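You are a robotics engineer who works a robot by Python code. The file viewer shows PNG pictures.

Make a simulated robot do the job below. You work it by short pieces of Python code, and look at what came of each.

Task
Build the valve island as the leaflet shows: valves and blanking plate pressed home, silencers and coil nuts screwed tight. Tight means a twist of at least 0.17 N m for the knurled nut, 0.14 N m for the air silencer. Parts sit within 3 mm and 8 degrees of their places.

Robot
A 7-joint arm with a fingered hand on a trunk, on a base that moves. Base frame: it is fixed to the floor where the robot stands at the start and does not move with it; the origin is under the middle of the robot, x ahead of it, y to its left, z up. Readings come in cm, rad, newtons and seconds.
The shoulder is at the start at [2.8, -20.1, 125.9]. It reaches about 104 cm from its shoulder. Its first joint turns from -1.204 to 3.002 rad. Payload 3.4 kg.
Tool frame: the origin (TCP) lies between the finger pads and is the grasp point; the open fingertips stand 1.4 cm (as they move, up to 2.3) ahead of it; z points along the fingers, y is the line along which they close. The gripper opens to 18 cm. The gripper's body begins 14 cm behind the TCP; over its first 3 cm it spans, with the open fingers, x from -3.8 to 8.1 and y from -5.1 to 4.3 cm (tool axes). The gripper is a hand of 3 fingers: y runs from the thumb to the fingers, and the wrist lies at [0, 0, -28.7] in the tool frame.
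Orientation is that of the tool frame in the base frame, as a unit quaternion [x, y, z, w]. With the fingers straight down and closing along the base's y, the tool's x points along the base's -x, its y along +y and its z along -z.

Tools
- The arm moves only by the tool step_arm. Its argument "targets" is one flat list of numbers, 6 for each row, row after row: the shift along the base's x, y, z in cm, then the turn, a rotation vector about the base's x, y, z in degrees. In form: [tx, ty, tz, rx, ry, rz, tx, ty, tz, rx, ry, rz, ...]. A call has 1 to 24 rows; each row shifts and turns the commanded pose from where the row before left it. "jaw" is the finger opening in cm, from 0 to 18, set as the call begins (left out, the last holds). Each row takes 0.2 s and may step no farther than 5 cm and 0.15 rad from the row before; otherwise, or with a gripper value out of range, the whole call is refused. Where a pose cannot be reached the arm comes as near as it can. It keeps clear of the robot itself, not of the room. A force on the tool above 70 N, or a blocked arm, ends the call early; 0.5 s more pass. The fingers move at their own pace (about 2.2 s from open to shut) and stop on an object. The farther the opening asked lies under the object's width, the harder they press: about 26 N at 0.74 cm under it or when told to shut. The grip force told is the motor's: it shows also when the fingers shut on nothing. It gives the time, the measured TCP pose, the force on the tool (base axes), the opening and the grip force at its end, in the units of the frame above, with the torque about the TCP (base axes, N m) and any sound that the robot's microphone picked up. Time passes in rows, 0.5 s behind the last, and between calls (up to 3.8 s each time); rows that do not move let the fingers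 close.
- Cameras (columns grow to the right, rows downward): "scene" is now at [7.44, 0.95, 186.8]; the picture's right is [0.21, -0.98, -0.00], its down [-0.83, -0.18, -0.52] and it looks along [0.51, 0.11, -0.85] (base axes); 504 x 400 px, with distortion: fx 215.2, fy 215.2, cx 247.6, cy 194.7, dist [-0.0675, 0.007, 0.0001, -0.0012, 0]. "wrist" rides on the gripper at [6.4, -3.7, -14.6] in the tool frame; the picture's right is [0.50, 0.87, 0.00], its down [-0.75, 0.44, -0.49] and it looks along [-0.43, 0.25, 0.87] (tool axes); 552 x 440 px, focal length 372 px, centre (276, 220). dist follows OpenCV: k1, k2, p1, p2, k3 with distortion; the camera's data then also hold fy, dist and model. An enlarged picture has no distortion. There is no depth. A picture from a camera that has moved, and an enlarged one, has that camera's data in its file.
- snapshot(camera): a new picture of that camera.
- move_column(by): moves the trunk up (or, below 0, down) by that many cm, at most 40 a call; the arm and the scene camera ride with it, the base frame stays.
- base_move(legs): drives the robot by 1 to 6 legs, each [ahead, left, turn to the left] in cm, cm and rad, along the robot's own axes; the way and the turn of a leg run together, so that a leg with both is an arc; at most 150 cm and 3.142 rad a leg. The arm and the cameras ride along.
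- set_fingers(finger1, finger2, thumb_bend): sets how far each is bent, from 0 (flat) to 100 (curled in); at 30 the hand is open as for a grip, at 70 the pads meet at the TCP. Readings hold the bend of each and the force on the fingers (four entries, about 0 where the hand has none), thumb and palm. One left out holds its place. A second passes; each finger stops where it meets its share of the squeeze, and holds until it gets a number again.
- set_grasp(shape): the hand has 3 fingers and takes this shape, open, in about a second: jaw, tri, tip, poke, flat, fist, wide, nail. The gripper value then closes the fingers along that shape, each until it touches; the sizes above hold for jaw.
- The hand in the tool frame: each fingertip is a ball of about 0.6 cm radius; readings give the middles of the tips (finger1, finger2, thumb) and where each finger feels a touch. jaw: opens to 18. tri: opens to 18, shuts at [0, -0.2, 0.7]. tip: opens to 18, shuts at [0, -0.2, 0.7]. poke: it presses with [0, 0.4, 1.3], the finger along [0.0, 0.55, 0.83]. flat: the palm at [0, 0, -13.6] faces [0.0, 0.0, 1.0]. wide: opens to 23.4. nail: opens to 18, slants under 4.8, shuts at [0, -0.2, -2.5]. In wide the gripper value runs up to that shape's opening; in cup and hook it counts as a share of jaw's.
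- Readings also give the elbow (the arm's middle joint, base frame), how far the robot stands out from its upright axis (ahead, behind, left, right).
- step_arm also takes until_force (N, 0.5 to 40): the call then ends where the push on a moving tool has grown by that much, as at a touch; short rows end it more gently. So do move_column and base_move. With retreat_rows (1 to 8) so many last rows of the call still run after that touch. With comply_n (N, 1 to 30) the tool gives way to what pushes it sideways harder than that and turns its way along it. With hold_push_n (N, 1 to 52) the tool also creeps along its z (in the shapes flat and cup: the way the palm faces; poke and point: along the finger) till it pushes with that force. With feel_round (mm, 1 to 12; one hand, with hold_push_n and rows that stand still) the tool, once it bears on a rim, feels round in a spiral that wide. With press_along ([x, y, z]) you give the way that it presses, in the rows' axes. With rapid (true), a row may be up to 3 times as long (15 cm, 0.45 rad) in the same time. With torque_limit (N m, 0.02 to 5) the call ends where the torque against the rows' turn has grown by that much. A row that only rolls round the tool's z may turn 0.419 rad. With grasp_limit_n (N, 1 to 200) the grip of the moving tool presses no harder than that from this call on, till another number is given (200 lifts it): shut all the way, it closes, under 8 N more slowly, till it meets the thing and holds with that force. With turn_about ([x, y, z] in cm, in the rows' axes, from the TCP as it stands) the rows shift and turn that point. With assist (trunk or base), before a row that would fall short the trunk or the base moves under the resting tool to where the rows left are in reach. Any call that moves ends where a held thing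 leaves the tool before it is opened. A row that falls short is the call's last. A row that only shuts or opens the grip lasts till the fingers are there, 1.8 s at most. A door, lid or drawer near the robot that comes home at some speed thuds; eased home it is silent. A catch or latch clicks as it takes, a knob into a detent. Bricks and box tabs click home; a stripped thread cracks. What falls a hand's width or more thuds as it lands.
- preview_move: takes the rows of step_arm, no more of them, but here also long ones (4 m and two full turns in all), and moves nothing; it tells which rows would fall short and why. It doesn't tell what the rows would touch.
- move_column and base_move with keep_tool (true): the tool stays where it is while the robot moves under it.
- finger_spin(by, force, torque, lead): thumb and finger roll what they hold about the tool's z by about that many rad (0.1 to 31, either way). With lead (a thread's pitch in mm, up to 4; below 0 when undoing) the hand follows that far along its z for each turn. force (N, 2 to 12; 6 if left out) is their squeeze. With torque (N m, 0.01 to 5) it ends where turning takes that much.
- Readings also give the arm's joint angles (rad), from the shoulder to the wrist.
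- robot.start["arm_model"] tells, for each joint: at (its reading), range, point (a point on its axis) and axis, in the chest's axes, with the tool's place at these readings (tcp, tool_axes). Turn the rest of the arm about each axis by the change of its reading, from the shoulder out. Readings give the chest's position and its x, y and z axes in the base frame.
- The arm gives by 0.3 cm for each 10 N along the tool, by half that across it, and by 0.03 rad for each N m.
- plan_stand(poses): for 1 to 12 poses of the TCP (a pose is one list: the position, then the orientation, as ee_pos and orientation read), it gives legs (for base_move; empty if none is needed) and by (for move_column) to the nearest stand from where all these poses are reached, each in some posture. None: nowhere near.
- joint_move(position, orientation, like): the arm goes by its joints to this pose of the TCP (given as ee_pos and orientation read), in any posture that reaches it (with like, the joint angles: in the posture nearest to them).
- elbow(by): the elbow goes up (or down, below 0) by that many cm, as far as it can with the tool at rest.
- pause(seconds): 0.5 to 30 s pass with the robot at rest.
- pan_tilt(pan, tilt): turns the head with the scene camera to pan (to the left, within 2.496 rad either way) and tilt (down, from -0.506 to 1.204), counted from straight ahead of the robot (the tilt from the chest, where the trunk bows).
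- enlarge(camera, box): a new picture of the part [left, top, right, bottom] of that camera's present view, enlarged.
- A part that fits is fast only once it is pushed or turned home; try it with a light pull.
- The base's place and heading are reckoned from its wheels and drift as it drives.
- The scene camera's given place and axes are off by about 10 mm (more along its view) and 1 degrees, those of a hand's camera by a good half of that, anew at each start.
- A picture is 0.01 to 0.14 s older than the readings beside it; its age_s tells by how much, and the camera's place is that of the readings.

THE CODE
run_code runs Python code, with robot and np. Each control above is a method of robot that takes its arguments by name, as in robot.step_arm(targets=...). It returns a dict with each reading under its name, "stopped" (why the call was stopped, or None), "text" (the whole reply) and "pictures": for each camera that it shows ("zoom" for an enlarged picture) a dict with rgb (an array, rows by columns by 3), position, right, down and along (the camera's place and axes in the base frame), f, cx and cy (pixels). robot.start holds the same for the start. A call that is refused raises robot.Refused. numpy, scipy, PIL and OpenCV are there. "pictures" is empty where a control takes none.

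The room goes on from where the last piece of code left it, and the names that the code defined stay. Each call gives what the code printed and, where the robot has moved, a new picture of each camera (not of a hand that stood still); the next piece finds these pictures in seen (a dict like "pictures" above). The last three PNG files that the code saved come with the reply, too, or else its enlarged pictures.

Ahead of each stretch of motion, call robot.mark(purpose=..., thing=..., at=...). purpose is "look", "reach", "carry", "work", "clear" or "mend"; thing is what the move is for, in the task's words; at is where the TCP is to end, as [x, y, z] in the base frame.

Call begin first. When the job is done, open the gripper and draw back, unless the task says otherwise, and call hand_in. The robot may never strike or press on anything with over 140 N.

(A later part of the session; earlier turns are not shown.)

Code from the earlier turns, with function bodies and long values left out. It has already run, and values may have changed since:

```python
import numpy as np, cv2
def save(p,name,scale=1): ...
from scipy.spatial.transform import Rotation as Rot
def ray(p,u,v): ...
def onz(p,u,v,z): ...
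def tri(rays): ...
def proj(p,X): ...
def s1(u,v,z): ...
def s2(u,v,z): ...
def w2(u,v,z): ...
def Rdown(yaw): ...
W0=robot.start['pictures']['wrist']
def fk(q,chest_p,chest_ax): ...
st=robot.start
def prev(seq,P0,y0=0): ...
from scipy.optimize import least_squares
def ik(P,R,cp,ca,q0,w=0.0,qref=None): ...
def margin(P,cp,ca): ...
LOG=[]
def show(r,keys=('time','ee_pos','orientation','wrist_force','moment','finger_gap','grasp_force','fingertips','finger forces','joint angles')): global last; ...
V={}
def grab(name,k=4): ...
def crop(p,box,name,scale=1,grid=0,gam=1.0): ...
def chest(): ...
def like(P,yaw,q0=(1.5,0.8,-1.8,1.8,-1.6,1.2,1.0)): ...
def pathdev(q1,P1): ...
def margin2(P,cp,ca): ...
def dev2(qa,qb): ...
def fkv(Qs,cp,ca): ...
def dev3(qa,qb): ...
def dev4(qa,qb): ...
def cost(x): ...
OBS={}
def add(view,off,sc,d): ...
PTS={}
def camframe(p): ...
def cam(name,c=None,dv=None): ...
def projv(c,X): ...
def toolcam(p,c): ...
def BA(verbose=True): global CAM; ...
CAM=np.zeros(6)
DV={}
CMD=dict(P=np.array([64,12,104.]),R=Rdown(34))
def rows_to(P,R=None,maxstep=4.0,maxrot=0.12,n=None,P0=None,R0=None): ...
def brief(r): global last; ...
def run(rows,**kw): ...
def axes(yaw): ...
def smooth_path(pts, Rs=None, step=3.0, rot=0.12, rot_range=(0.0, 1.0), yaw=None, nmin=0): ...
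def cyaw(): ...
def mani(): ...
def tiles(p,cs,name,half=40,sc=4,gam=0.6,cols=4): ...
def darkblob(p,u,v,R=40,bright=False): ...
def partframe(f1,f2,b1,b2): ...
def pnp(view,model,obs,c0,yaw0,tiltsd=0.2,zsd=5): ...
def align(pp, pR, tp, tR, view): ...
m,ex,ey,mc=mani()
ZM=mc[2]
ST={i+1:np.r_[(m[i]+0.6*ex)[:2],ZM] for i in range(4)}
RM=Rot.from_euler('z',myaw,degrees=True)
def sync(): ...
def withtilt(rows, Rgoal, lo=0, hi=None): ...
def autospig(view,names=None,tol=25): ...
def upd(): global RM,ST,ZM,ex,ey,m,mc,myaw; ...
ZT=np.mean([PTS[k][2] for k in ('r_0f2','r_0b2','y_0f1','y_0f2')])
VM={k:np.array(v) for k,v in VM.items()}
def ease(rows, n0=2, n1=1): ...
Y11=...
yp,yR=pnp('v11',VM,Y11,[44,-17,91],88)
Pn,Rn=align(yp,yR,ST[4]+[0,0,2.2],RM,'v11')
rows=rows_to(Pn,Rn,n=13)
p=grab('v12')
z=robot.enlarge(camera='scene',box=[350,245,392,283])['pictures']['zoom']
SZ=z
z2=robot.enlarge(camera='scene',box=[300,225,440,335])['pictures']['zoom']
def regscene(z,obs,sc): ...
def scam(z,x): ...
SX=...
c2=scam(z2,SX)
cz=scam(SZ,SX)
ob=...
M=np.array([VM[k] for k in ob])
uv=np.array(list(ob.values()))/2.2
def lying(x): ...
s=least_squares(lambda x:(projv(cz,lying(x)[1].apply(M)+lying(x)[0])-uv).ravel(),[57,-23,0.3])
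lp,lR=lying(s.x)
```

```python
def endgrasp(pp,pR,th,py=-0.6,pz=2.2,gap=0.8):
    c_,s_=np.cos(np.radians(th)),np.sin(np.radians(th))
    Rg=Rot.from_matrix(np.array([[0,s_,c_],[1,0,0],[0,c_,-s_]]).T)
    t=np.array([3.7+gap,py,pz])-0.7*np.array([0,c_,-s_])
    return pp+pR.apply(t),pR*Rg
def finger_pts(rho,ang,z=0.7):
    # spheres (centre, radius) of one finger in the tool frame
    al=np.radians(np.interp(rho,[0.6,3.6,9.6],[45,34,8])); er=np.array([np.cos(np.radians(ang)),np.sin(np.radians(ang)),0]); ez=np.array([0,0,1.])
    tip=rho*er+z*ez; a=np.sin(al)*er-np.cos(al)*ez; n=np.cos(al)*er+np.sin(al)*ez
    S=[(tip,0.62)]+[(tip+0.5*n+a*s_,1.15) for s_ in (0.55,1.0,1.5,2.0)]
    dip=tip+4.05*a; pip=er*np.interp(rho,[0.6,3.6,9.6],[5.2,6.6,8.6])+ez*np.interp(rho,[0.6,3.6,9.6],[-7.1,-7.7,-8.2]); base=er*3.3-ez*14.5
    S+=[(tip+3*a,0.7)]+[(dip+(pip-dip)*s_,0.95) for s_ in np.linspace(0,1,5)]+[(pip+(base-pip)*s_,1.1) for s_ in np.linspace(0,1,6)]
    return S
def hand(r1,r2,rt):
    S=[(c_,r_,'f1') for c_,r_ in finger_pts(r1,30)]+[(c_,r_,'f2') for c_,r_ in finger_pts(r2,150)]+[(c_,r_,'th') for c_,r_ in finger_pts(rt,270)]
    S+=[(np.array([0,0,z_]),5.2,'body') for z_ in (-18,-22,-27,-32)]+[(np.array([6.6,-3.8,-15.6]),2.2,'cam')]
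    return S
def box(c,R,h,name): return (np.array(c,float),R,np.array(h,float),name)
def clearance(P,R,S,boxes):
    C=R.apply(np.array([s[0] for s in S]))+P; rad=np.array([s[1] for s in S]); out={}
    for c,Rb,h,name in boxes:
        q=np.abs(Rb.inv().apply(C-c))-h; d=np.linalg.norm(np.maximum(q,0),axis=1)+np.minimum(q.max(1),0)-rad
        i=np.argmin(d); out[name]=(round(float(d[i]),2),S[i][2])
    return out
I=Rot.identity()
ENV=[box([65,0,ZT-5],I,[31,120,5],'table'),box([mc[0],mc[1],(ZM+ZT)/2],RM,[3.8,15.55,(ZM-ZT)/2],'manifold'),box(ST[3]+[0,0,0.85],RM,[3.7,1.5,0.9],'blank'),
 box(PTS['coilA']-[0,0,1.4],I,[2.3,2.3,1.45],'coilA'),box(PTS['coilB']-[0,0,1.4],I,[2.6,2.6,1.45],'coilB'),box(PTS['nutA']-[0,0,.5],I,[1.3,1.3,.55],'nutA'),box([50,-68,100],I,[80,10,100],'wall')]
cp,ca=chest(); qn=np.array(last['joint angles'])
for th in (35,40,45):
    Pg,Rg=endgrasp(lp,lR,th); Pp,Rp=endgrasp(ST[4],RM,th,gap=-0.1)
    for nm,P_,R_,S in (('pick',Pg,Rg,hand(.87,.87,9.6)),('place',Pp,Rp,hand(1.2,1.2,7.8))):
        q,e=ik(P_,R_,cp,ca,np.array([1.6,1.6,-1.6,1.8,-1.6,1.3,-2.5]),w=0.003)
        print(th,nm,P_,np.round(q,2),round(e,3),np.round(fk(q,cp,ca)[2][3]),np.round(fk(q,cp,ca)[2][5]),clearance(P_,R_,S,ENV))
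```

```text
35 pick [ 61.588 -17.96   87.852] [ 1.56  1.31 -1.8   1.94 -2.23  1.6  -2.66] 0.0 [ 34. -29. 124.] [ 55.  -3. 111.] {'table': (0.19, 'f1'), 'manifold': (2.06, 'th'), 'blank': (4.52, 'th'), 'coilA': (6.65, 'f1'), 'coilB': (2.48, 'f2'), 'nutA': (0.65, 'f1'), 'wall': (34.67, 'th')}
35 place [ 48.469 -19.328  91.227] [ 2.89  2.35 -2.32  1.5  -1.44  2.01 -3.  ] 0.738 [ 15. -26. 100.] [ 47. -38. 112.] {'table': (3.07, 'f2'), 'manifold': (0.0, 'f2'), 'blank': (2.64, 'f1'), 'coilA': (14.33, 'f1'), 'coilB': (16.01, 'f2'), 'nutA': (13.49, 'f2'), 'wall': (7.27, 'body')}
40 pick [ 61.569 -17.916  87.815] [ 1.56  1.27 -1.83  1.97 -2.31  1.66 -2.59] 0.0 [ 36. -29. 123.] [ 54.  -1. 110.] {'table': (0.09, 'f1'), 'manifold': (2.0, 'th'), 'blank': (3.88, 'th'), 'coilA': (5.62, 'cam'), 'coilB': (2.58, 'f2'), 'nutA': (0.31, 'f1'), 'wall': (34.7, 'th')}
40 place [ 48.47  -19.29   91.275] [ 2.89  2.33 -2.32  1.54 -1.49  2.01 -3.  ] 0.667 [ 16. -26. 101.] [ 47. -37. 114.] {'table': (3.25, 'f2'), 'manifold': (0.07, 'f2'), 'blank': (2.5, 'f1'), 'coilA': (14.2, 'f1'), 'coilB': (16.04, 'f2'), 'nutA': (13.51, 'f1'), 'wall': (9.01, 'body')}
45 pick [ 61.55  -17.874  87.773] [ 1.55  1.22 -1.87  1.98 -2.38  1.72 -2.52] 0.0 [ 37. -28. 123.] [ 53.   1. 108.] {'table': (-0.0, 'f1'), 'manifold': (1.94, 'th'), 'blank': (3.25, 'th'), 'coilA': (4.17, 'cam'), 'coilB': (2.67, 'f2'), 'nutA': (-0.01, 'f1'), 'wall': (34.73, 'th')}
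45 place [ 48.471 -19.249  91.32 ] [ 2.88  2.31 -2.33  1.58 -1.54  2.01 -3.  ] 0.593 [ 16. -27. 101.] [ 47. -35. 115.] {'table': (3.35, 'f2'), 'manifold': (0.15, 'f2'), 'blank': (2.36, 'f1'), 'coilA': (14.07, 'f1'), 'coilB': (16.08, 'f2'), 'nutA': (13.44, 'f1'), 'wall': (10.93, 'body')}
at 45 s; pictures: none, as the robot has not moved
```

```python
def endgrasp2(pp,pR,th,py=-0.6,pz=1.8,gap=0.8):
    # two fingers on the low front end, thumb on the high back end
    c_,s_=np.cos(np.radians(th)),np.sin(np.radians(th))
    Rg=Rot.from_matrix(np.array([[0,-s_,-c_],[-1,0,0],[0,c_,-s_]]).T)
    t=np.array([-3.7-gap,py,pz])-0.7*np.array([0,c_,-s_])
    return pp+pR.apply(t),pR*Rg
ENV.append(box(ST[4]+[0,0,-1.7]-4.4*ex,RM,[0.7,0.6,0.6],'fitting'))
for th in (30,35,40,45):
    Pg,Rg=endgrasp2(lp,lR,th); Pp,Rp=endgrasp2(ST[4],RM,th,gap=-0.1)
    for nm,P_,R_,S in (('pick',Pg,Rg,hand(.87,.87,9.6)),('place',Pp,Rp,hand(1.2,1.2,7.8))):
        q,e=ik(P_,R_,cp,ca,np.array([1.6,1.8,-1.6,1.8,-1.6,1.3,0.3]),w=0.003)
        print(th,nm,P_,np.round(q,2),round(e,3),np.round(fk(q,cp,ca)[2][3]),np.round(fk(q,cp,ca)[2][5]),clearance(P_,R_,S,ENV))
```

```text
30 pick [ 53.534 -22.001  87.885] [ 1.48  1.59 -1.71  2.12 -2.21  1.53  0.39] 0.0 [ 24. -34. 124.] [ 48.  -9. 113.] {'table': (0.29, 'f2'), 'manifold': (0.18, 'f2'), 'blank': (0.95, 'f2'), 'coilA': (12.44, 'th'), 'coilB': (2.77, 'th'), 'nutA': (3.38, 'th'), 'wall': (32.7, 'f1'), 'fitting': (7.02, 'f2')}
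30 place [ 41.271 -19.14   90.775] [ 1.69  1.95 -2.29  1.44 -0.53  1.47 -0.69] 0.0 [ 10. -34. 122.] [ 41. -44. 105.] {'table': (2.47, 'f1'), 'manifold': (-0.29, 'f1'), 'blank': (2.6, 'f2'), 'coilA': (15.15, 'th'), 'coilB': (15.98, 'th'), 'nutA': (13.26, 'th'), 'wall': (5.96, 'body'), 'fitting': (0.58, 'f1')}
35 pick [ 53.513 -21.954  87.852] [ 1.47  1.55 -1.74  2.16 -2.3   1.59  0.47] 0.0 [ 26. -33. 124.] [ 47.  -7. 111.] {'table': (0.19, 'f2'), 'manifold': (-0.05, 'f2'), 'blank': (0.26, 'f2'), 'coilA': (11.67, 'th'), 'coilB': (2.78, 'th'), 'nutA': (3.23, 'th'), 'wall': (32.87, 'f1'), 'fitting': (6.6, 'f2')}
35 place [ 41.272 -19.107  90.827] [ 1.78  2.01 -2.25  1.49 -0.69  1.47 -0.56] 0.0 [  8. -34. 120.] [ 41. -43. 107.] {'table': (2.67, 'f1'), 'manifold': (-0.25, 'f1'), 'blank': (2.46, 'f2'), 'coilA': (15.14, 'th'), 'coilB': (15.99, 'th'), 'nutA': (13.26, 'th'), 'wall': (7.49, 'body'), 'fitting': (0.71, 'f1')}
40 pick [ 53.494 -21.91   87.815] [ 1.46  1.5  -1.77  2.19 -2.39  1.66  0.55] 0.0 [ 28. -33. 123.] [ 46.  -5. 110.] {'table': (0.09, 'f2'), 'manifold': (-0.56, 'f2'), 'blank': (-0.19, 'f2'), 'coilA': (10.92, 'th'), 'coilB': (2.79, 'th'), 'nutA': (3.08, 'th'), 'wall': (33.05, 'f1'), 'fitting': (6.25, 'f2')}
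40 place [ 41.273 -19.07   90.875] [ 1.76  2.03 -2.17  1.56 -0.79  1.43 -0.49] 0.0 [  7. -34. 121.] [ 41. -41. 109.] {'table': (2.85, 'f1'), 'manifold': (-0.2, 'f1'), 'blank': (2.32, 'f2'), 'coilA': (15.12, 'th'), 'coilB': (16.0, 'th'), 'nutA': (13.26, 'th'), 'wall': (9.23, 'body'), 'fitting': (0.85, 'f1')}
45 pick [ 53.475 -21.869  87.773] [ 1.44  1.45 -1.8   2.21 -2.47  1.74  0.62] 0.0 [ 29. -32. 123.] [ 45.  -3. 108.] {'table': (-0.0, 'f2'), 'manifold': (-0.72, 'f2'), 'blank': (-0.62, 'f2'), 'coilA': (9.69, 'body'), 'coilB': (2.81, 'th'), 'nutA': (2.92, 'th'), 'wall': (33.24, 'f1'), 'fitting': (5.96, 'f2')}
45 place [ 41.274 -19.028  90.92 ] [ 1.84  2.08 -2.14  1.61 -0.94  1.45 -0.37] 0.0 [  6. -33. 119.] [ 41. -39. 111.] {'table': (2.95, 'f1'), 'manifold': (-0.13, 'f1'), 'blank': (2.19, 'f2'), 'coilA': (15.1, 'th'), 'coilB': (16.02, 'th'), 'nutA': (13.26, 'th'), 'wall': (11.15, 'body'), 'fitting': (1.0, 'f1')}
at 45 s; pictures: none, as the robot has not moved
```

```python
TH=35
Pg,Rg=endgrasp2(lp,lR,TH,py=-0.45,pz=1.8,gap=0.55)
Ppre=Pg+np.array([0,0,4.0])-1.0*Rg.as_matrix()[:,2]
robot.mark(purpose='mend',thing='yellow valve',at=list(Ppre))
r=robot.set_fingers(finger1=68,finger2=68,thumb_bend=30); brief(r); sync()
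rows=withtilt(smooth_path([[Ppre[0],Ppre[1],98],Ppre],nmin=7),Rg)
print(robot.preview_move(targets=[float(x) for x in rows.ravel()])['text'])
r=run(rows,grasp_limit_n=18)
p=grab('v13'); crop(p,[0,0,2208,1500],'a.png',0.7,gam=0.7)
```

```text
t 46.3 pos [43.7, -18.03, 97.48] yaw 120.1 tilt [2.41 1.65] F [0.1, 0.0, -0.9] M [0.02, -0.02, 0.05] gap 0.28 grip 0.1
   tips [[-0.19, -1.05, 0.16], [1.56, 0.22, 0.1], [0.04, 0.72, 0.19]] ff [0.0, 0.0, 0.0, 0.0, 0.0, 0.0] q [1.681, 1.955, -1.587, 2.136, -1.56, 1.587, -0.155]
   >> mean force: [0.13, 0.31, 0.24]
every row is in reach
fingertips at the last pose, as now bent (base frame): [[54.6, -20.8, 92.2], [53.9, -22.5, 93.3], [53.0, -21.7, 92.4]]
t 48.3 pos [53.38, -21.38, 92.43] yaw 113.6 tilt [ 13.43 -30.29] F [0.3, -0.7, -0.3] M [0.04, 0.0, -0.02] gap 0.26 grip 0.1
   tips [[-0.06, -1.2, 0.21], [1.56, 0.22, 0.1], [-0.01, 0.62, 0.39]] ff [0.0, 0.0, 0.1, 0.1, 0.0, 0.0] q [1.396, 1.571, -1.55, 2.213, -2.243, 1.689, 0.438]
   >> joints allow a turn about the tool's z of: [2.443, -3.316]
at 48 s; pictures: scene, wrist, a.png
```

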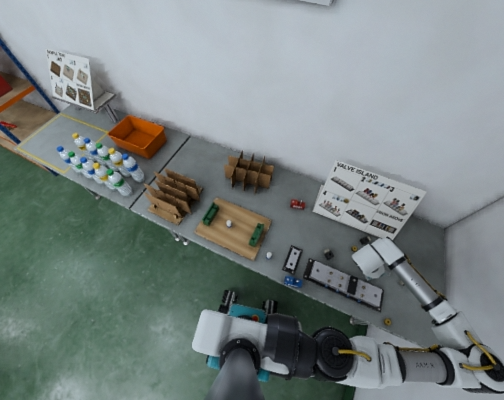

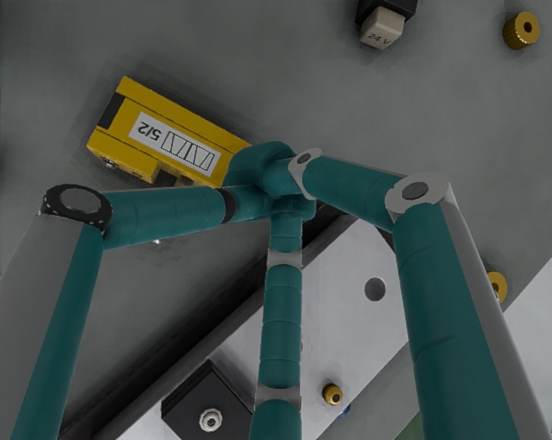

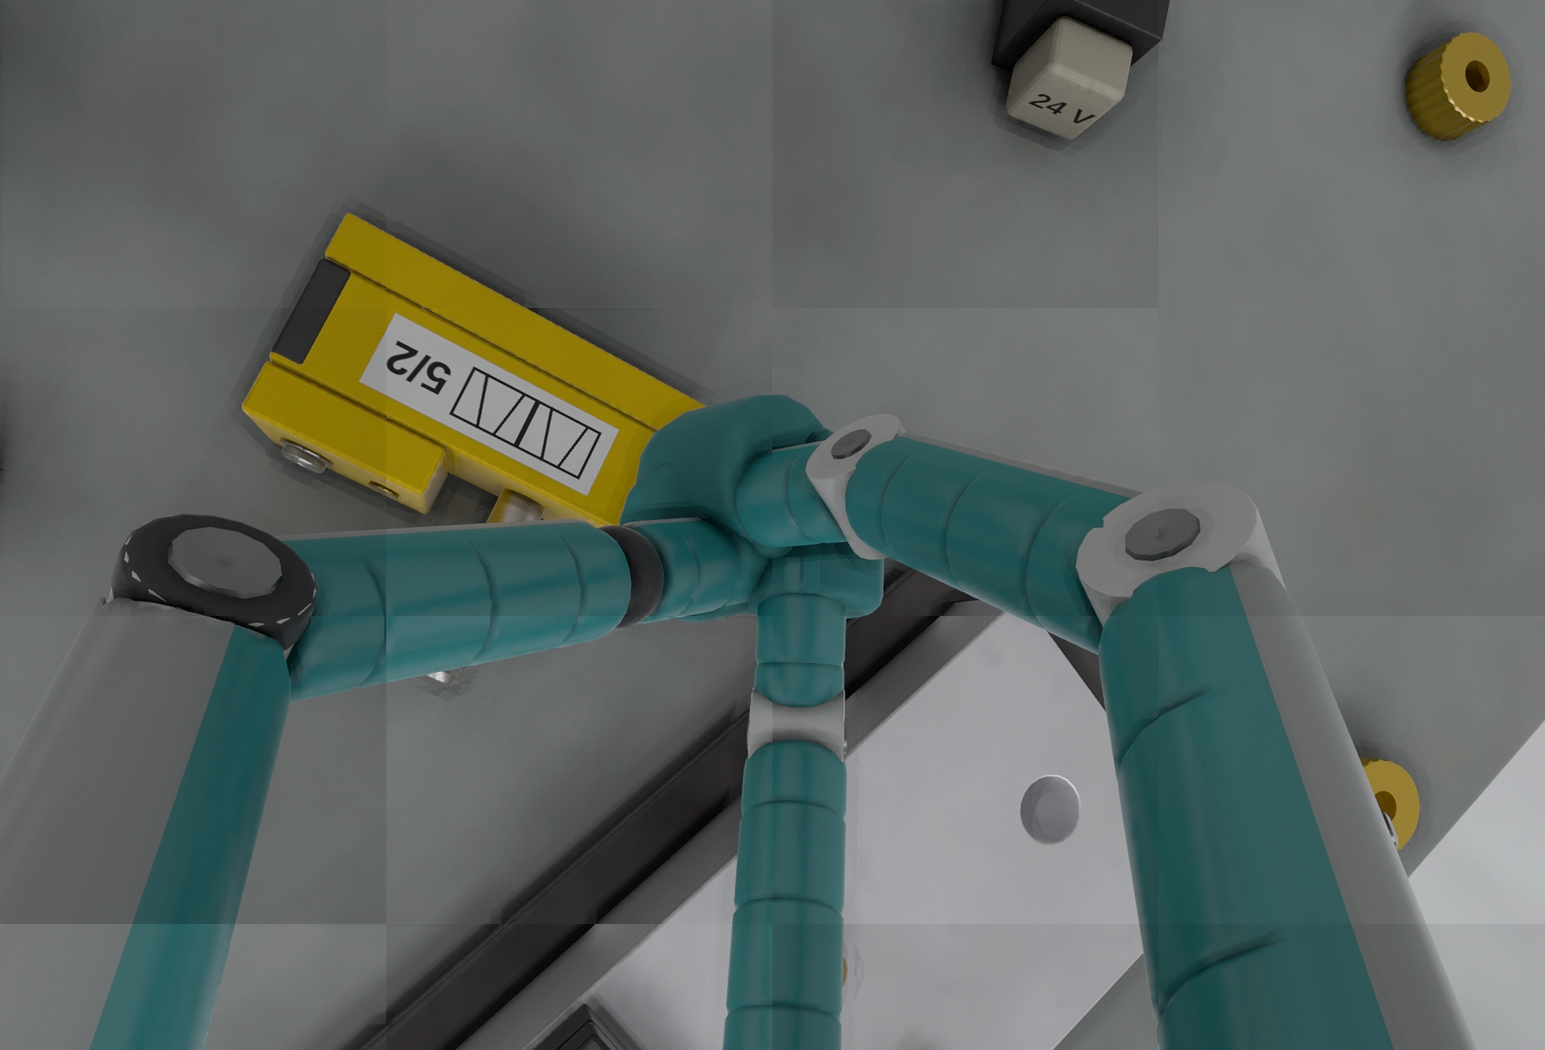

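```python
print(LOG[-2]['text']); print(); print(LOG[-1]['text']); print(); print(LOG[-3]['text'])
```

```text
time: 46.3
ee_pos: [43.7, -18.03, 97.48]
orientation: [0.866, -0.499, 0.011, -0.023]
wrist_force: [0.1, 0.0, -0.9]
mean force: [0.13, 0.31, 0.24]
moment: [0.02, -0.02, 0.05]
finger_gap: 0.28
grasp_force: 0.1
shape: fingers
bend: [74.0, 75.0, 74.0]
finger forces: [0.0, 0.0, 0.0, 0.0, 0.0, 0.0]
fingertips: [[-0.19, -1.05, 0.16], [1.56, 0.22, 0.1], [0.04, 0.72, 0.19]]
joint angles: [1.681, 1.955, -1.587, 2.136, -1.56, 1.587, -0.155]
elbow: [10.62, -34.36, 124.23]
trunk travel left (down, up): [-35.8, 18.4]
robot x, y, heading: [8.22, 23.43, 0.194]
stands out: [34.2, 27.3, 26.7, 63.8]
chest position: [9.31, 22.77, 125.09]
chest axes: [[0.9811, 0.1905, -0.0326], [-0.1904, 0.9817, 0.0062], [0.0332, 0.0001, 0.9994]]
head pan, tilt: [0.211, 1.021]

time: 48.3
ee_pos: [53.38, -21.38, 92.43]
orientation: [0.798, -0.522, 0.255, 0.165]
wrist_force: [0.3, -0.7, -0.3]
moment: [0.04, 0.0, -0.02]
finger_gap: 0.26
grasp_force: 0.1
shape: fingers
bend: [74.0, 75.0, 74.0]
finger forces: [0.0, 0.0, 0.1, 0.1, 0.0, 0.0]
fingertips: [[-0.06, -1.2, 0.21], [1.56, 0.22, 0.1], [-0.01, 0.62, 0.39]]
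joint angles: [1.396, 1.571, -1.55, 2.213, -2.243, 1.689, 0.438]
elbow: [25.17, -32.78, 125.31]
joints allow a turn about the tool's z of: [2.443, -3.316]
trunk travel left (down, up): [-36.5, 17.7]
robot x, y, heading: [8.22, 23.43, 0.194]
stands out: [41.4, 27.2, 26.7, 66.5]
chest position: [9.12, 22.83, 125.85]
chest axes: [[0.9812, 0.1904, -0.0302], [-0.1903, 0.9817, 0.0059], [0.0307, -0.0001, 0.9995]]
head pan, tilt: [0.211, 1.019]

time: 42.7
ee_pos: [43.71, -18.02, 97.46]
orientation: [0.866, -0.5, 0.011, -0.023]
wrist_force: [0.2, 0.6, 0.0]
moment: [-0.01, 0.0, 0.03]
finger_gap: 0.01
grasp_force: 11.8
shape: jaw
bend: [75.0, 75.0, 73.0]
finger forces: [0.0, 0.0, 0.0, 0.0, 0.0, 0.0]
fingertips: [[-0.42, -1.08, 0.19], [1.56, 0.22, 0.1], [0.0, 0.71, 0.35]]
joint angles: [1.681, 1.955, -1.588, 2.136, -1.56, 1.587, -0.15]
elbow: [10.62, -34.36, 124.23]
joints allow a turn about the tool's z of: [3.142, -2.793]
trunk travel left (down, up): [-35.3, 19.0]
robot x, y, heading: [8.22, 23.43, 0.194]
stands out: [34.2, 27.3, 26.7, 63.8]
chest position: [9.33, 22.77, 125.09]
chest axes: [[0.9811, 0.1905, -0.0328], [-0.1904, 0.9817, 0.0063], [0.0333, 0.0001, 0.9994]]
head pan, tilt: [0.211, 1.021]
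stopped in row 6: the held thing left the tool; the commanded pose is now the measured one
at 48 s; pictures: none, as the robot has not moved
```

```python
robot.mark(purpose='mend',thing='yellow valve',at=list(Pg))
r=run([[0]*6],jaw=2.2); print(r['bend'])
if r['finger_gap']>1.5:
    r=robot.set_fingers(finger1=69,finger2=69,thumb_bend=30); brief(r); print(r['bend'])
p=grab('v13'); crop(p,[0,0,2208,1500],'a.png',0.7,gam=0.7)
```

```text
t 49.1 pos [53.41, -21.36, 92.41] yaw 113.7 tilt [ 13.21 -30.16] F [-0.3, 0.7, 0.9] M [0.0, -0.03, 0.02] gap 2.15 grip 0.0
   tips [[1.58, 0.64, 0.74], [-1.45, 0.85, 0.7], [-0.06, -1.74, 0.79]] ff [0.0, 0.1, 0.1, 0.0, 0.0, 0.0] q [1.398, 1.569, -1.55, 2.211, -2.241, 1.689, 0.435]
   >> mean force: [0.11, 0.27, -0.25]
   >> joints allow a turn about the tool's z of: [2.443, -3.316]
[65.0, 65.0, 66.0]
t 50.5 pos [53.4, -21.37, 92.42] yaw 113.7 tilt [ 13.21 -30.16] F [0.9, 0.5, 0.0] M [0.02, 0.03, -0.03] gap 6.93 grip 0.1
   tips [[0.8, 0.42, 0.67], [-0.79, 0.4, 0.7], [-0.02, -7.89, 0.97]] ff [0.0, 0.0, 0.1, 0.1, 0.0, 0.0] q [1.398, 1.571, -1.55, 2.211, -2.241, 1.689, 0.435]
   >> mean force: [0.12, 0.1, -0.28]
[69.0, 69.0, 35.0]
at 51 s; pictures: scene, wrist, a.png
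```

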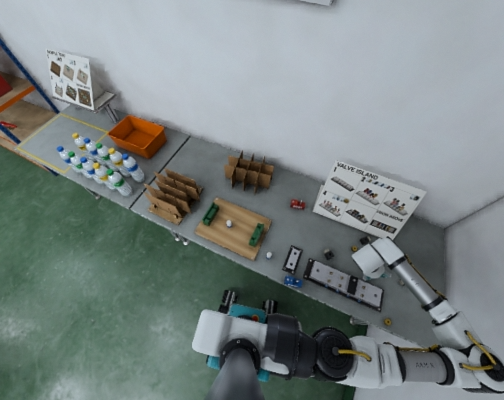

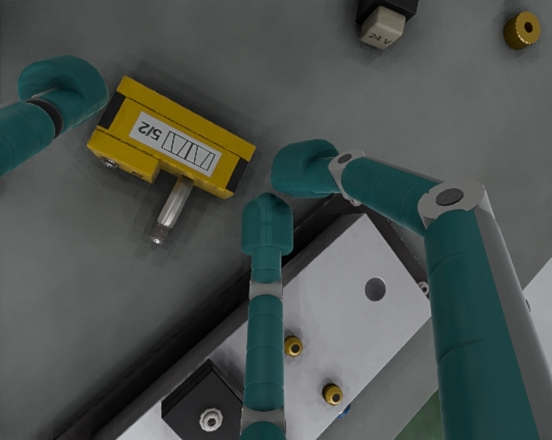

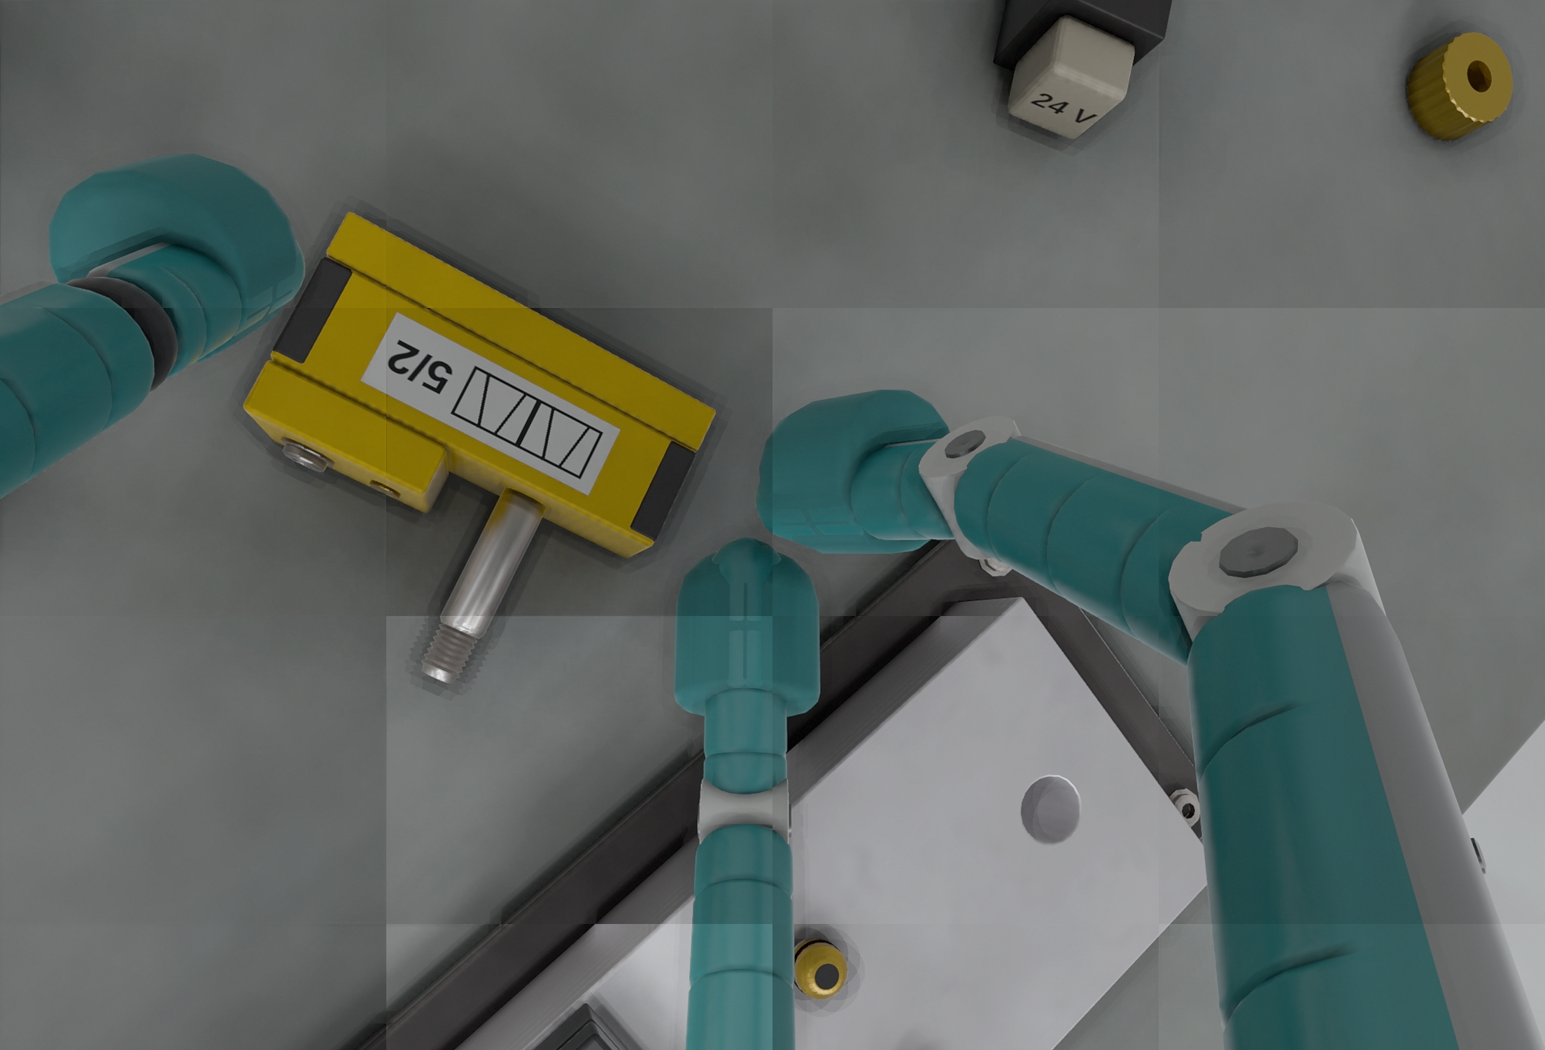

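```python
OBS['v13']=autospig('v13'); add('v13',(0,0),0.7,dict(cRB=(1021,597),holeR=(1051,809),nutC=(1479,76)))
BA(False); upd(); print(DV['v13'])
for rho in (7.9,8.8,9.6): print(rho,projv(toolcam(V['v13'],CAM),[0,-rho,0.7])*0.7)
Y13={k:(u/0.7,v/0.7) for k,(u,v) in {'b1':(242,409),'m1':(417,497),'f1':(655,544),'0b1':(349,211),'0f1':(716,408)}.items()}
tiles(V['v13'],Y13,'a.png',cols=5,half=36)
ks=['b1','f1','0b1','0f1']; M=np.array([VM[k] for k in ks]); uv=np.array([Y13[k] for k in ks])
s=least_squares(lambda x:(projv(cam('v13'),lying(x)[1].apply(M)+lying(x)[0])-uv).ravel(),[58.5,-22,0.4]); print(s.x,np.degrees(s.x[2]),np.round(s.fun,1))
lp,lR=lying(s.x)
```

```text
v13 {'s4f': array([-7.3,  3. ]), 's4b': array([-8.9,  1.8])}
[ 0.     0.     0.001 -0.039 -0.053 -0.003]
7.9 [[261.063 264.624]]
8.8 [[196.23 230.8 ]]
9.6 [[136.891 199.841]]
[ 58.647 -22.144   0.428] 24.503616653534706 [ 1.6 -6.2  3.1 -3.  -5.9  4.6  1.5  5.1]
at 51 s; pictures: a.png
```

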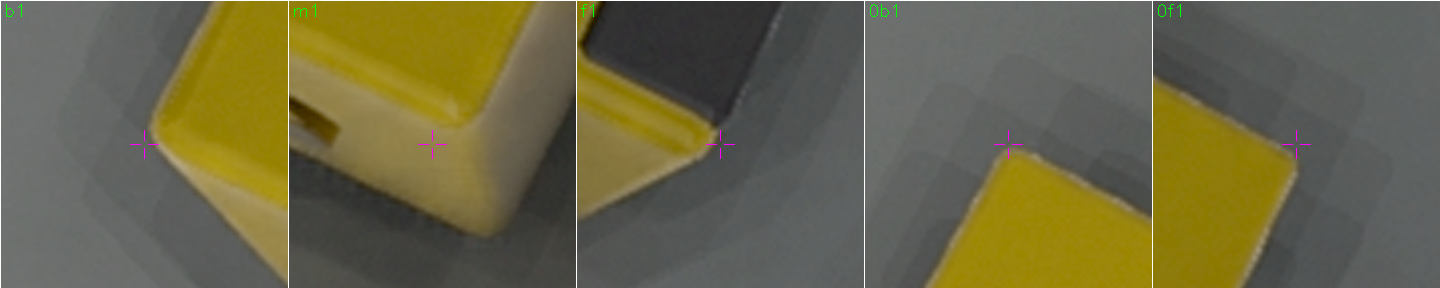

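```python
r=robot.pause(seconds=0.5); brief(r); print(r['bend'])
if r['fingertips'][2][1]<-9.1:
    Pg,Rg=endgrasp2(lp,lR,TH,py=-0.4,pz=1.65,gap=0.5)
    Pm=np.array(r['ee_pos']); Rm_=Rot.from_quat(r['orientation'])
    Pc=CMD['P']+(Pg-Pm); print(Pg,Pc,clearance(Pg,Rg,hand(.87,.87,9.6),ENV))
    robot.mark(purpose='mend',thing='yellow valve',at=list(Pg))
    mid=Pc+[0,0,2.2]
    rows=np.vstack([rows_to(mid,Rg,n=3),rows_to(Pc,n=4,P0=mid,R0=Rg)])
    r=run(rows,until_force=5)
    p=grab('v14'); crop(p,[0,0,1600,1200],'a.png',0.8,gam=0.7)
```

```text
t 51.0 pos [53.4, -21.37, 92.42] yaw 113.7 tilt [ 13.21 -30.16] F [-0.7, -0.5, 1.1] M [-0.01, 0.0, -0.02] gap 8.19 grip 0.1
   tips [[0.8, 0.42, 0.67], [-0.79, 0.4, 0.7], [-0.02, -9.18, 0.84]] ff [0.1, 0.0, 0.0, 0.0, 0.0, 0.1] q [1.398, 1.571, -1.55, 2.211, -2.241, 1.689, 0.435]
   >> mean force: [0.08, -0.23, -0.01]
[69.0, 69.0, 31.0]
[ 53.974 -22.019  87.652] [ 54.085 -21.978  87.753] {'table': (-0.01, 'f2'), 'manifold': (0.03, 'f2'), 'blank': (0.29, 'f2'), 'coilA': (11.63, 'th'), 'coilB': (2.37, 'th'), 'nutA': (3.08, 'th'), 'wall': (32.8, 'f1'), 'fitting': (6.83, 'f2')}
t 53.5 pos [54.19, -21.96, 87.78] yaw 114.2 tilt [ 13.54 -29.96] F [-0.4, 0.4, 0.1] M [-0.04, 0.0, 0.03] gap 8.54 grip 0.1
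   tips [[0.8, 0.42, 0.67], [-0.79, 0.4, 0.7], [0.0, -9.58, 0.66]] ff [0.1, 0.1, 0.1, 0.0, 0.0, 0.0] q [1.318, 1.532, -1.599, 2.147, -2.313, 1.59, 0.475]
   >> joints allow a turn about the tool's z of: [2.443, -3.316]
at 54 s; pictures: scene, wrist, a.png
```

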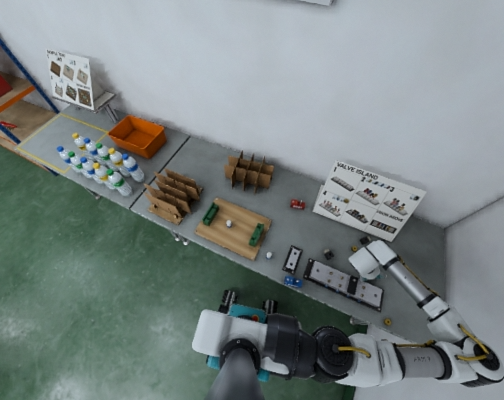

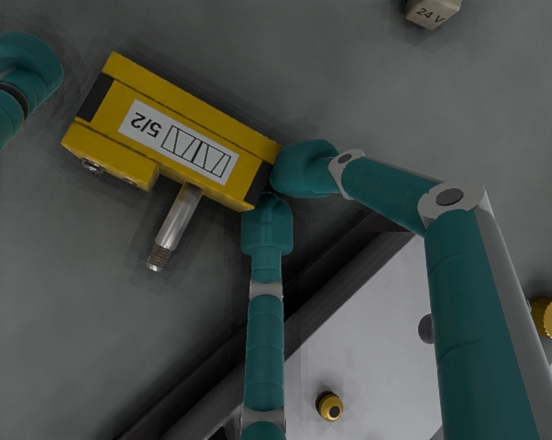

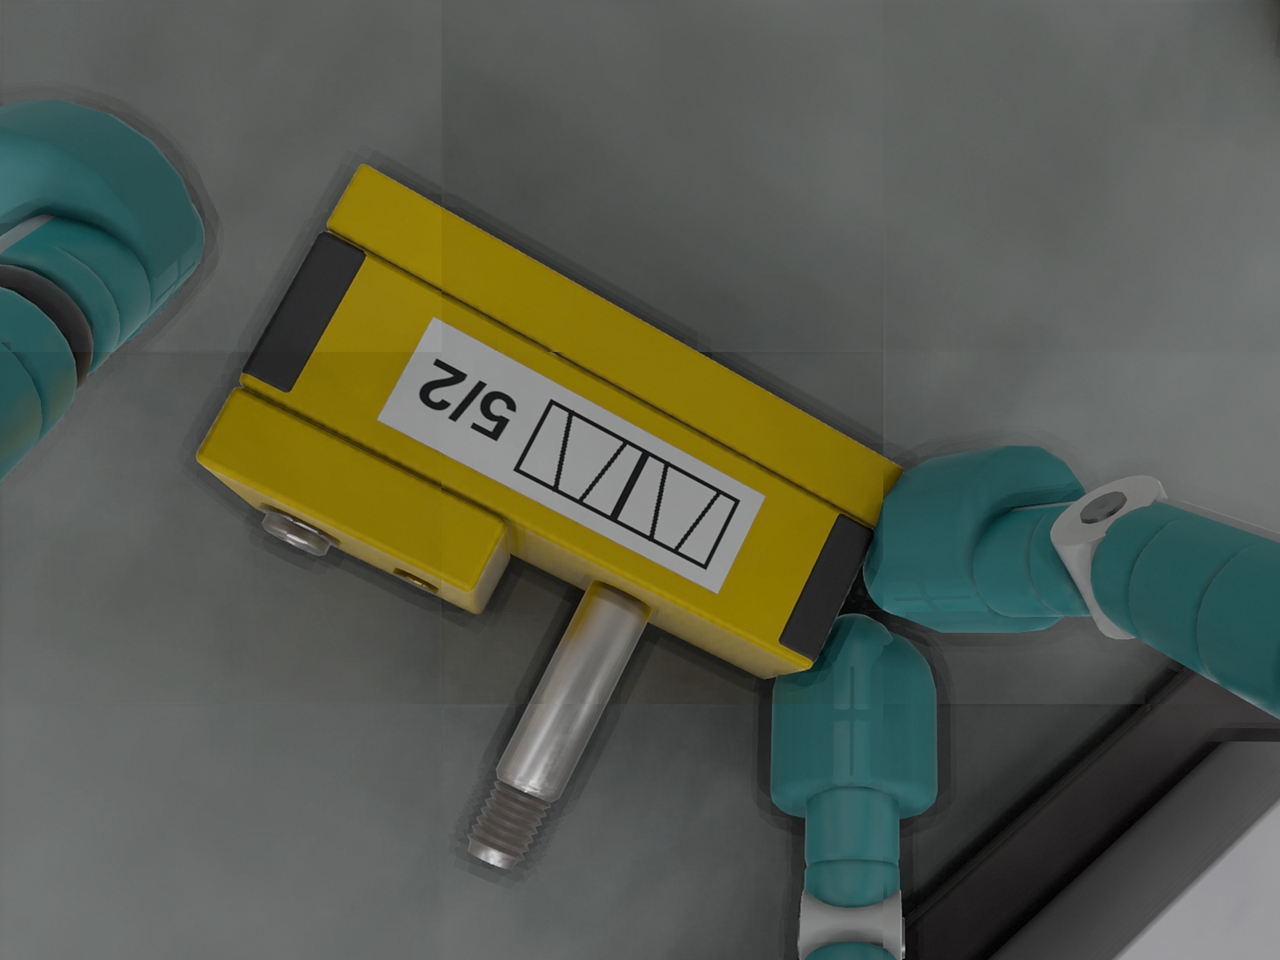

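```python
r=robot.set_fingers(thumb_bend=52); brief(r); print(r['bend'])
r=robot.pause(seconds=0.5); brief(r); print(r['bend'])
p=grab('v15'); crop(p,[0,0,1600,1200],'a.png',0.8,gam=0.7)
```

```text
t 54.9 pos [54.19, -21.92, 87.79] yaw 114.3 tilt [ 13.39 -30.  ] F [-0.8, 0.4, 1.1] M [-0.02, 0.03, 0.0] gap 6.62 grip 11.2
   tips [[0.85, 0.7, 0.8], [-0.72, 0.72, 0.85], [-0.03, -7.36, 1.13]] ff [5.4, 6.0, 0.0, 0.0, 10.5, 0.0] q [1.318, 1.531, -1.597, 2.145, -2.311, 1.59, 0.473]
   >> mean force: [0.16, 0.17, 0.13]
   >> touch: [[0.82, 0.25, 0.84], [-0.72, 0.31, 0.78], [-0.02, -7.05, 0.52]]
[68.0, 68.0, 35.0]
t 55.4 pos [54.16, -21.95, 87.78] yaw 114.3 tilt [ 13.39 -30.  ] F [-1.2, -0.1, 0.2] M [-0.02, 0.05, -0.03] gap 6.61 grip 12.4
   tips [[0.82, 0.55, 0.71], [-0.69, 0.58, 0.82], [0.02, -7.46, 1.03]] ff [5.9, 6.3, 0.0, 0.0, 11.3, 0.1] q [1.318, 1.532, -1.599, 2.147, -2.311, 1.59, 0.473]
   >> mean force: [-0.73, -0.35, 0.39]
   >> touch: [[0.75, 0.21, 0.65], [-0.7, 0.19, 0.79], [0.03, -7.22, 0.43]]
[68.0, 68.0, 34.0]
at 55 s; pictures: scene, wrist, a.png
```

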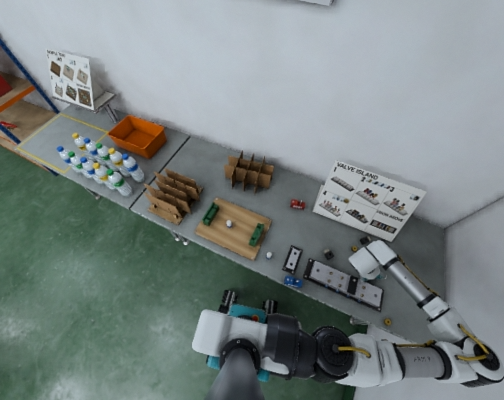

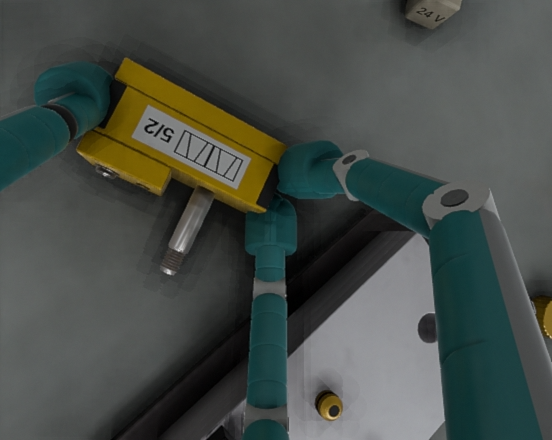

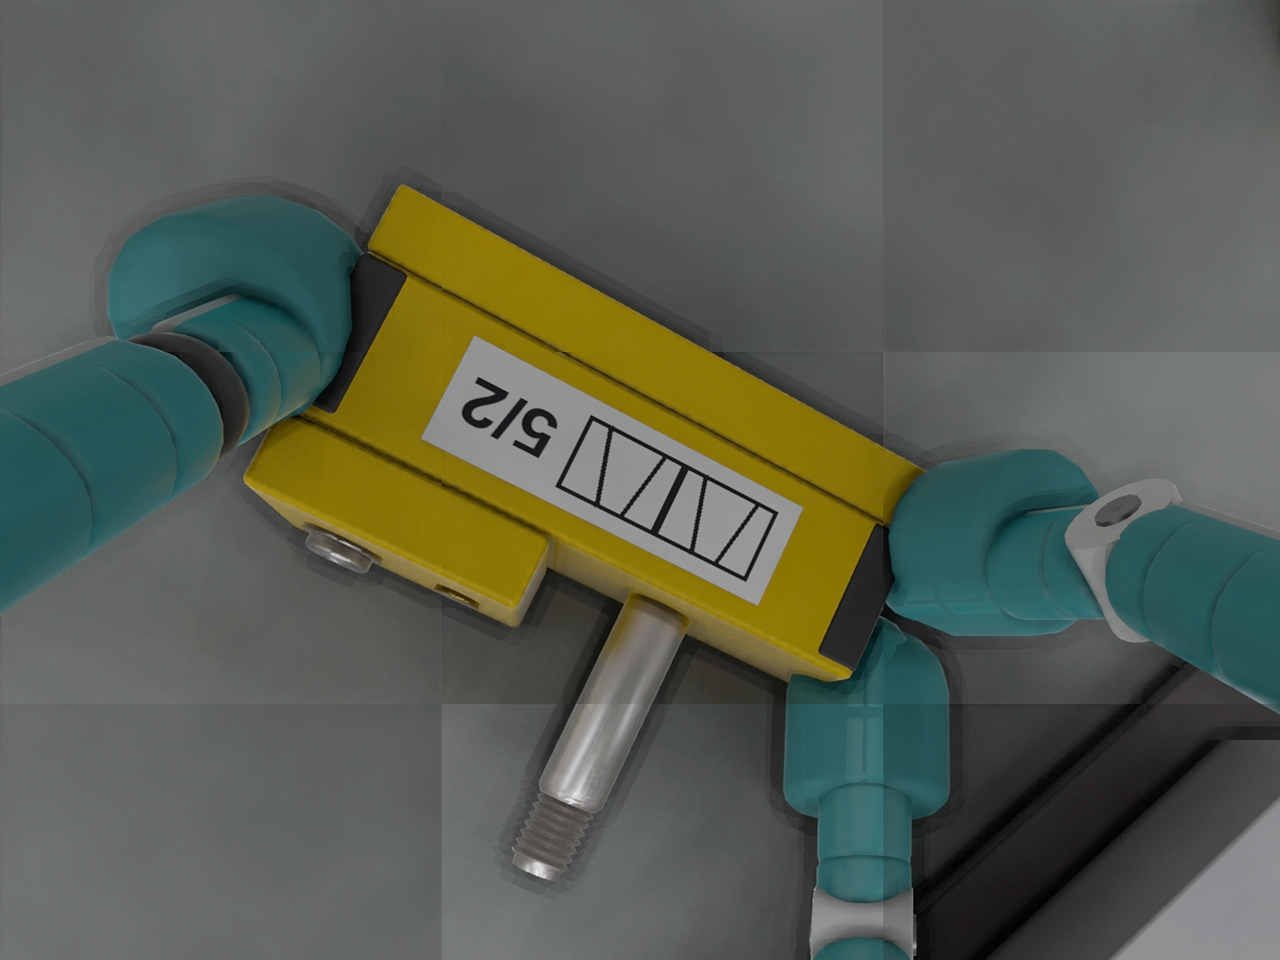

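```python
def pnp6(view,model,obs,p0,R0,rsd=0.3):
    cc=cam(view); ks=list(obs); M=np.array([model[k] for k in ks]); uv=np.array([obs[k] for k in ks])
    f=lambda x:np.r_[(projv(cc,(Rot.from_rotvec(x[3:])*R0).apply(M)+x[:3])-uv).ravel()/1.5,x[3:]/rsd]
    s=least_squares(f,np.r_[p0,0,0,0]); x=s.x; sd=np.sqrt(np.diag(np.linalg.inv(s.jac.T@s.jac)))
    print('pose',x[:3],'rot from guess',np.degrees(x[3:]),'res',np.round(s.fun[:-3]*1.5,1),'sd',sd[:3],np.degrees(sd[3:]))
    return x[:3],Rot.from_rotvec(x[3:])*R0
# side model from the valve lying flat in v14 (corners and label)
for k in ('0b1','0f1','0b2','0f2'): VM[k][2]=-0.1
Y14={k:(u/0.8,v/0.8) for k,(u,v) in {'b1':(196,459),'m1':(472,590),'f1':(813,667),'0b1':(362,162),'l1':(433,317),'l2':(378,421),'l3':(719,593),'l4':(765,496),'stem':(491,858)}.items()}
ks=['b1','m1','f1','0b1']; M=np.array([VM[k] for k in ks]); uv=np.array([Y14[k] for k in ks])
def lying(x): return np.array([x[0],x[1],x[3]]),Rot.from_euler('z',x[2])*Rot.from_euler('x',-90,degrees=True)
s=least_squares(lambda x:(projv(cam('v14'),lying(x)[1].apply(M)+lying(x)[0])-uv).ravel(),[58.5,-22,0.4,86.6]); print(s.x,np.round(s.fun,1))
lp,lR=lying(s.x)
for k in ('l1','l2','l3','l4'): VM[k]=lR.inv().apply(onz(cam('v14'),*Y14[k],lp[2]+1.51)-lp); print(k,VM[k])
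print('stem',projv(cam('v14'),lp+lR.apply(VM['stem'])),Y14['stem'])
Y15={k:(u/0.8,v/0.8) for k,(u,v) in {'b1':(243,479),'m1':(516,609),'f1':(853,675),'0b1':(401,183),'l1':(474,336),'l2':(422,440),'l3':(757,604),'l4':(802,508),'stem':(536,870)}.items()}
yp,yR=pnp6('v15',VM,Y15,lp,lR)
Pn,Rn=align(yp,yR,ST[4]+[0,0,2.4],RM,'v15'); print(Pn,np.degrees((Rn*CMD['R'].inv()).as_rotvec()))
def path6(ctrl,Rgoal,step=2.5,rot=0.12,rr=(0.15,0.9)):
    rv=(Rgoal*CMD['R'].inv()).as_rotvec(); ang=np.degrees(np.linalg.norm(rv))
    rows=smooth_path(ctrl,yaw=ang,step=step,rot=rot,rot_range=rr)
    rows[:,3:]=np.outer(rows[:,5].copy(),rv/max(np.linalg.norm(rv),1e-9)); return rows
rows=ease(path6([[54.2,-21.9,99],[Pn[0]+1,Pn[1],101],Pn],Rn),2,2); print(len(rows))
def sweep(rows,S,boxes):
    P=CMD['P'].copy();R=CMD['R'];best={}
    for i,w in enumerate(rows):
        P=P+w[:3];R=Rot.from_rotvec(np.radians(w[3:]))*R
        for k,v in clearance(P,R,S,boxes).items():
            if i>1 and (k not in best or v[0]<best[k][0]): best[k]=v+(i,)
    return best
Rt=Rot.from_quat(V['v15']['Q']); held=[(Rt.inv().apply(yp+yR.apply([x,y,z])-V['v15']['P']),0.05,'valve') for x in (-3.7,0,3.7) for y in (-1.5,1.5) for z in (-.1,3.8)]
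print(sweep(rows,hand(.87,.87,7.5)+held,ENV))
print(robot.preview_move(targets=[float(x) for x in rows.ravel()])['text'])
```

```text
[ 58.648 -22.011   0.421  86.488] [-1.  -3.5  1.6 -0.1  1.1  0.6 -1.5  3.1]
l1 [ 2.223 -1.51   1.112]
l2 [ 2.207 -1.51   2.52 ]
l3 [-2.19  -1.51   2.508]
l4 [-2.179 -1.51   1.124]
stem [[ 614.819 1077.844]] (613.75, 1072.5)
pose [ 58.227 -22.274  86.522] rot from guess [-1.07  -0.743  0.891] res [ 0.7 -0.3  1.9 -3.4 -1.7  2.5 -1.7  0.7 -0.6 -0.8 -0.6  0.4  1.2  1.2  0.1 -0.4  0.6  0.3] sd [0.015 0.014 0.038] [0.651 0.523 0.144]
[ 41.264 -19.276  92.957] [ 90.012  18.771 -20.622]
18
{'table': (3.67, 'valve', 2), 'manifold': (1.73, 'f1', 17), 'blank': (2.03, 'valve', 17), 'coilA': (13.77, 'valve', 3), 'coilB': (5.62, 'th', 2), 'nutA': (5.36, 'valve', 2), 'wall': (6.91, 'body', 17), 'fitting': (2.89, 'f1', 17)}
every row is in reach
fingertips at the last pose, as now bent (base frame): [[40.8, -19.1, 91.9], [40.8, -18.2, 93.1], [48.9, -18.5, 92.2]]
at 55 s; pictures: scene, wrist
```

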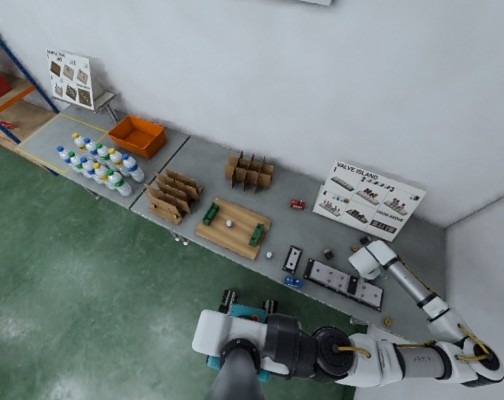

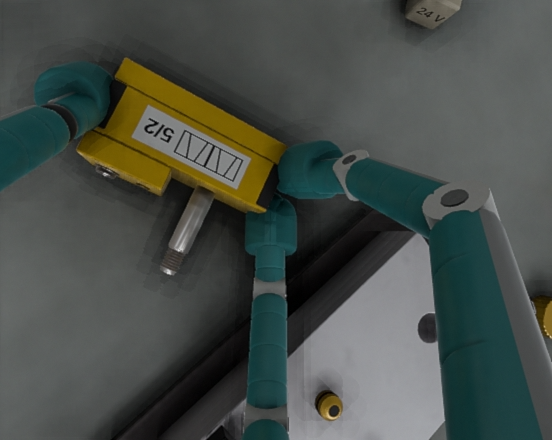

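```python
zw=robot.enlarge(camera='scene',box=[400,215,504,365])['pictures']['zoom']; save(zw,'b.png',1.5)
sf=seen['scene']; cs=dict(scam(sf,SX),dist=sf['dist'],fy=sf['fy'])
print(onz(cs,443.5,353,85.1),onz(cs,446,229,85.1))
print('wrist view of corners',onz(cam(dict(W0,P=np.array(st['ee_pos']))),177,104,85.1),onz(cam(dict(W0,P=np.array(st['ee_pos']))),44,380,85.1))
q,e=ik(Pn,Rn,*chest(),np.array([1.7,2,-2.2,1.5,-.7,1.5,-.5]),w=0.003); pts=fk(q,*chest())[2]; print(np.round(q,2),[np.round(a) for a in pts])
t_,Rt_,pts=fk(q,*chest()); d5=(pts[4]-pts[3]); 
```

```text
[ 33.485 -56.528  85.1  ] [ 94.301 -58.927  85.1  ]
wrist view of corners [ 32.591 -55.031  85.1  ] [ 91.696 -57.221  85.1  ]
[ 1.74  1.99 -2.22  1.48 -0.66  1.49 -0.57] [array([ 13.,  11., 126.]), array([ 15.,   4., 126.]), array([ 12.,  -7., 125.]), array([  9., -34., 122.]), array([ 17., -40., 116.]), array([ 41., -43., 109.]), array([ 41., -39., 106.])]
at 55 s; pictures: b.png
```

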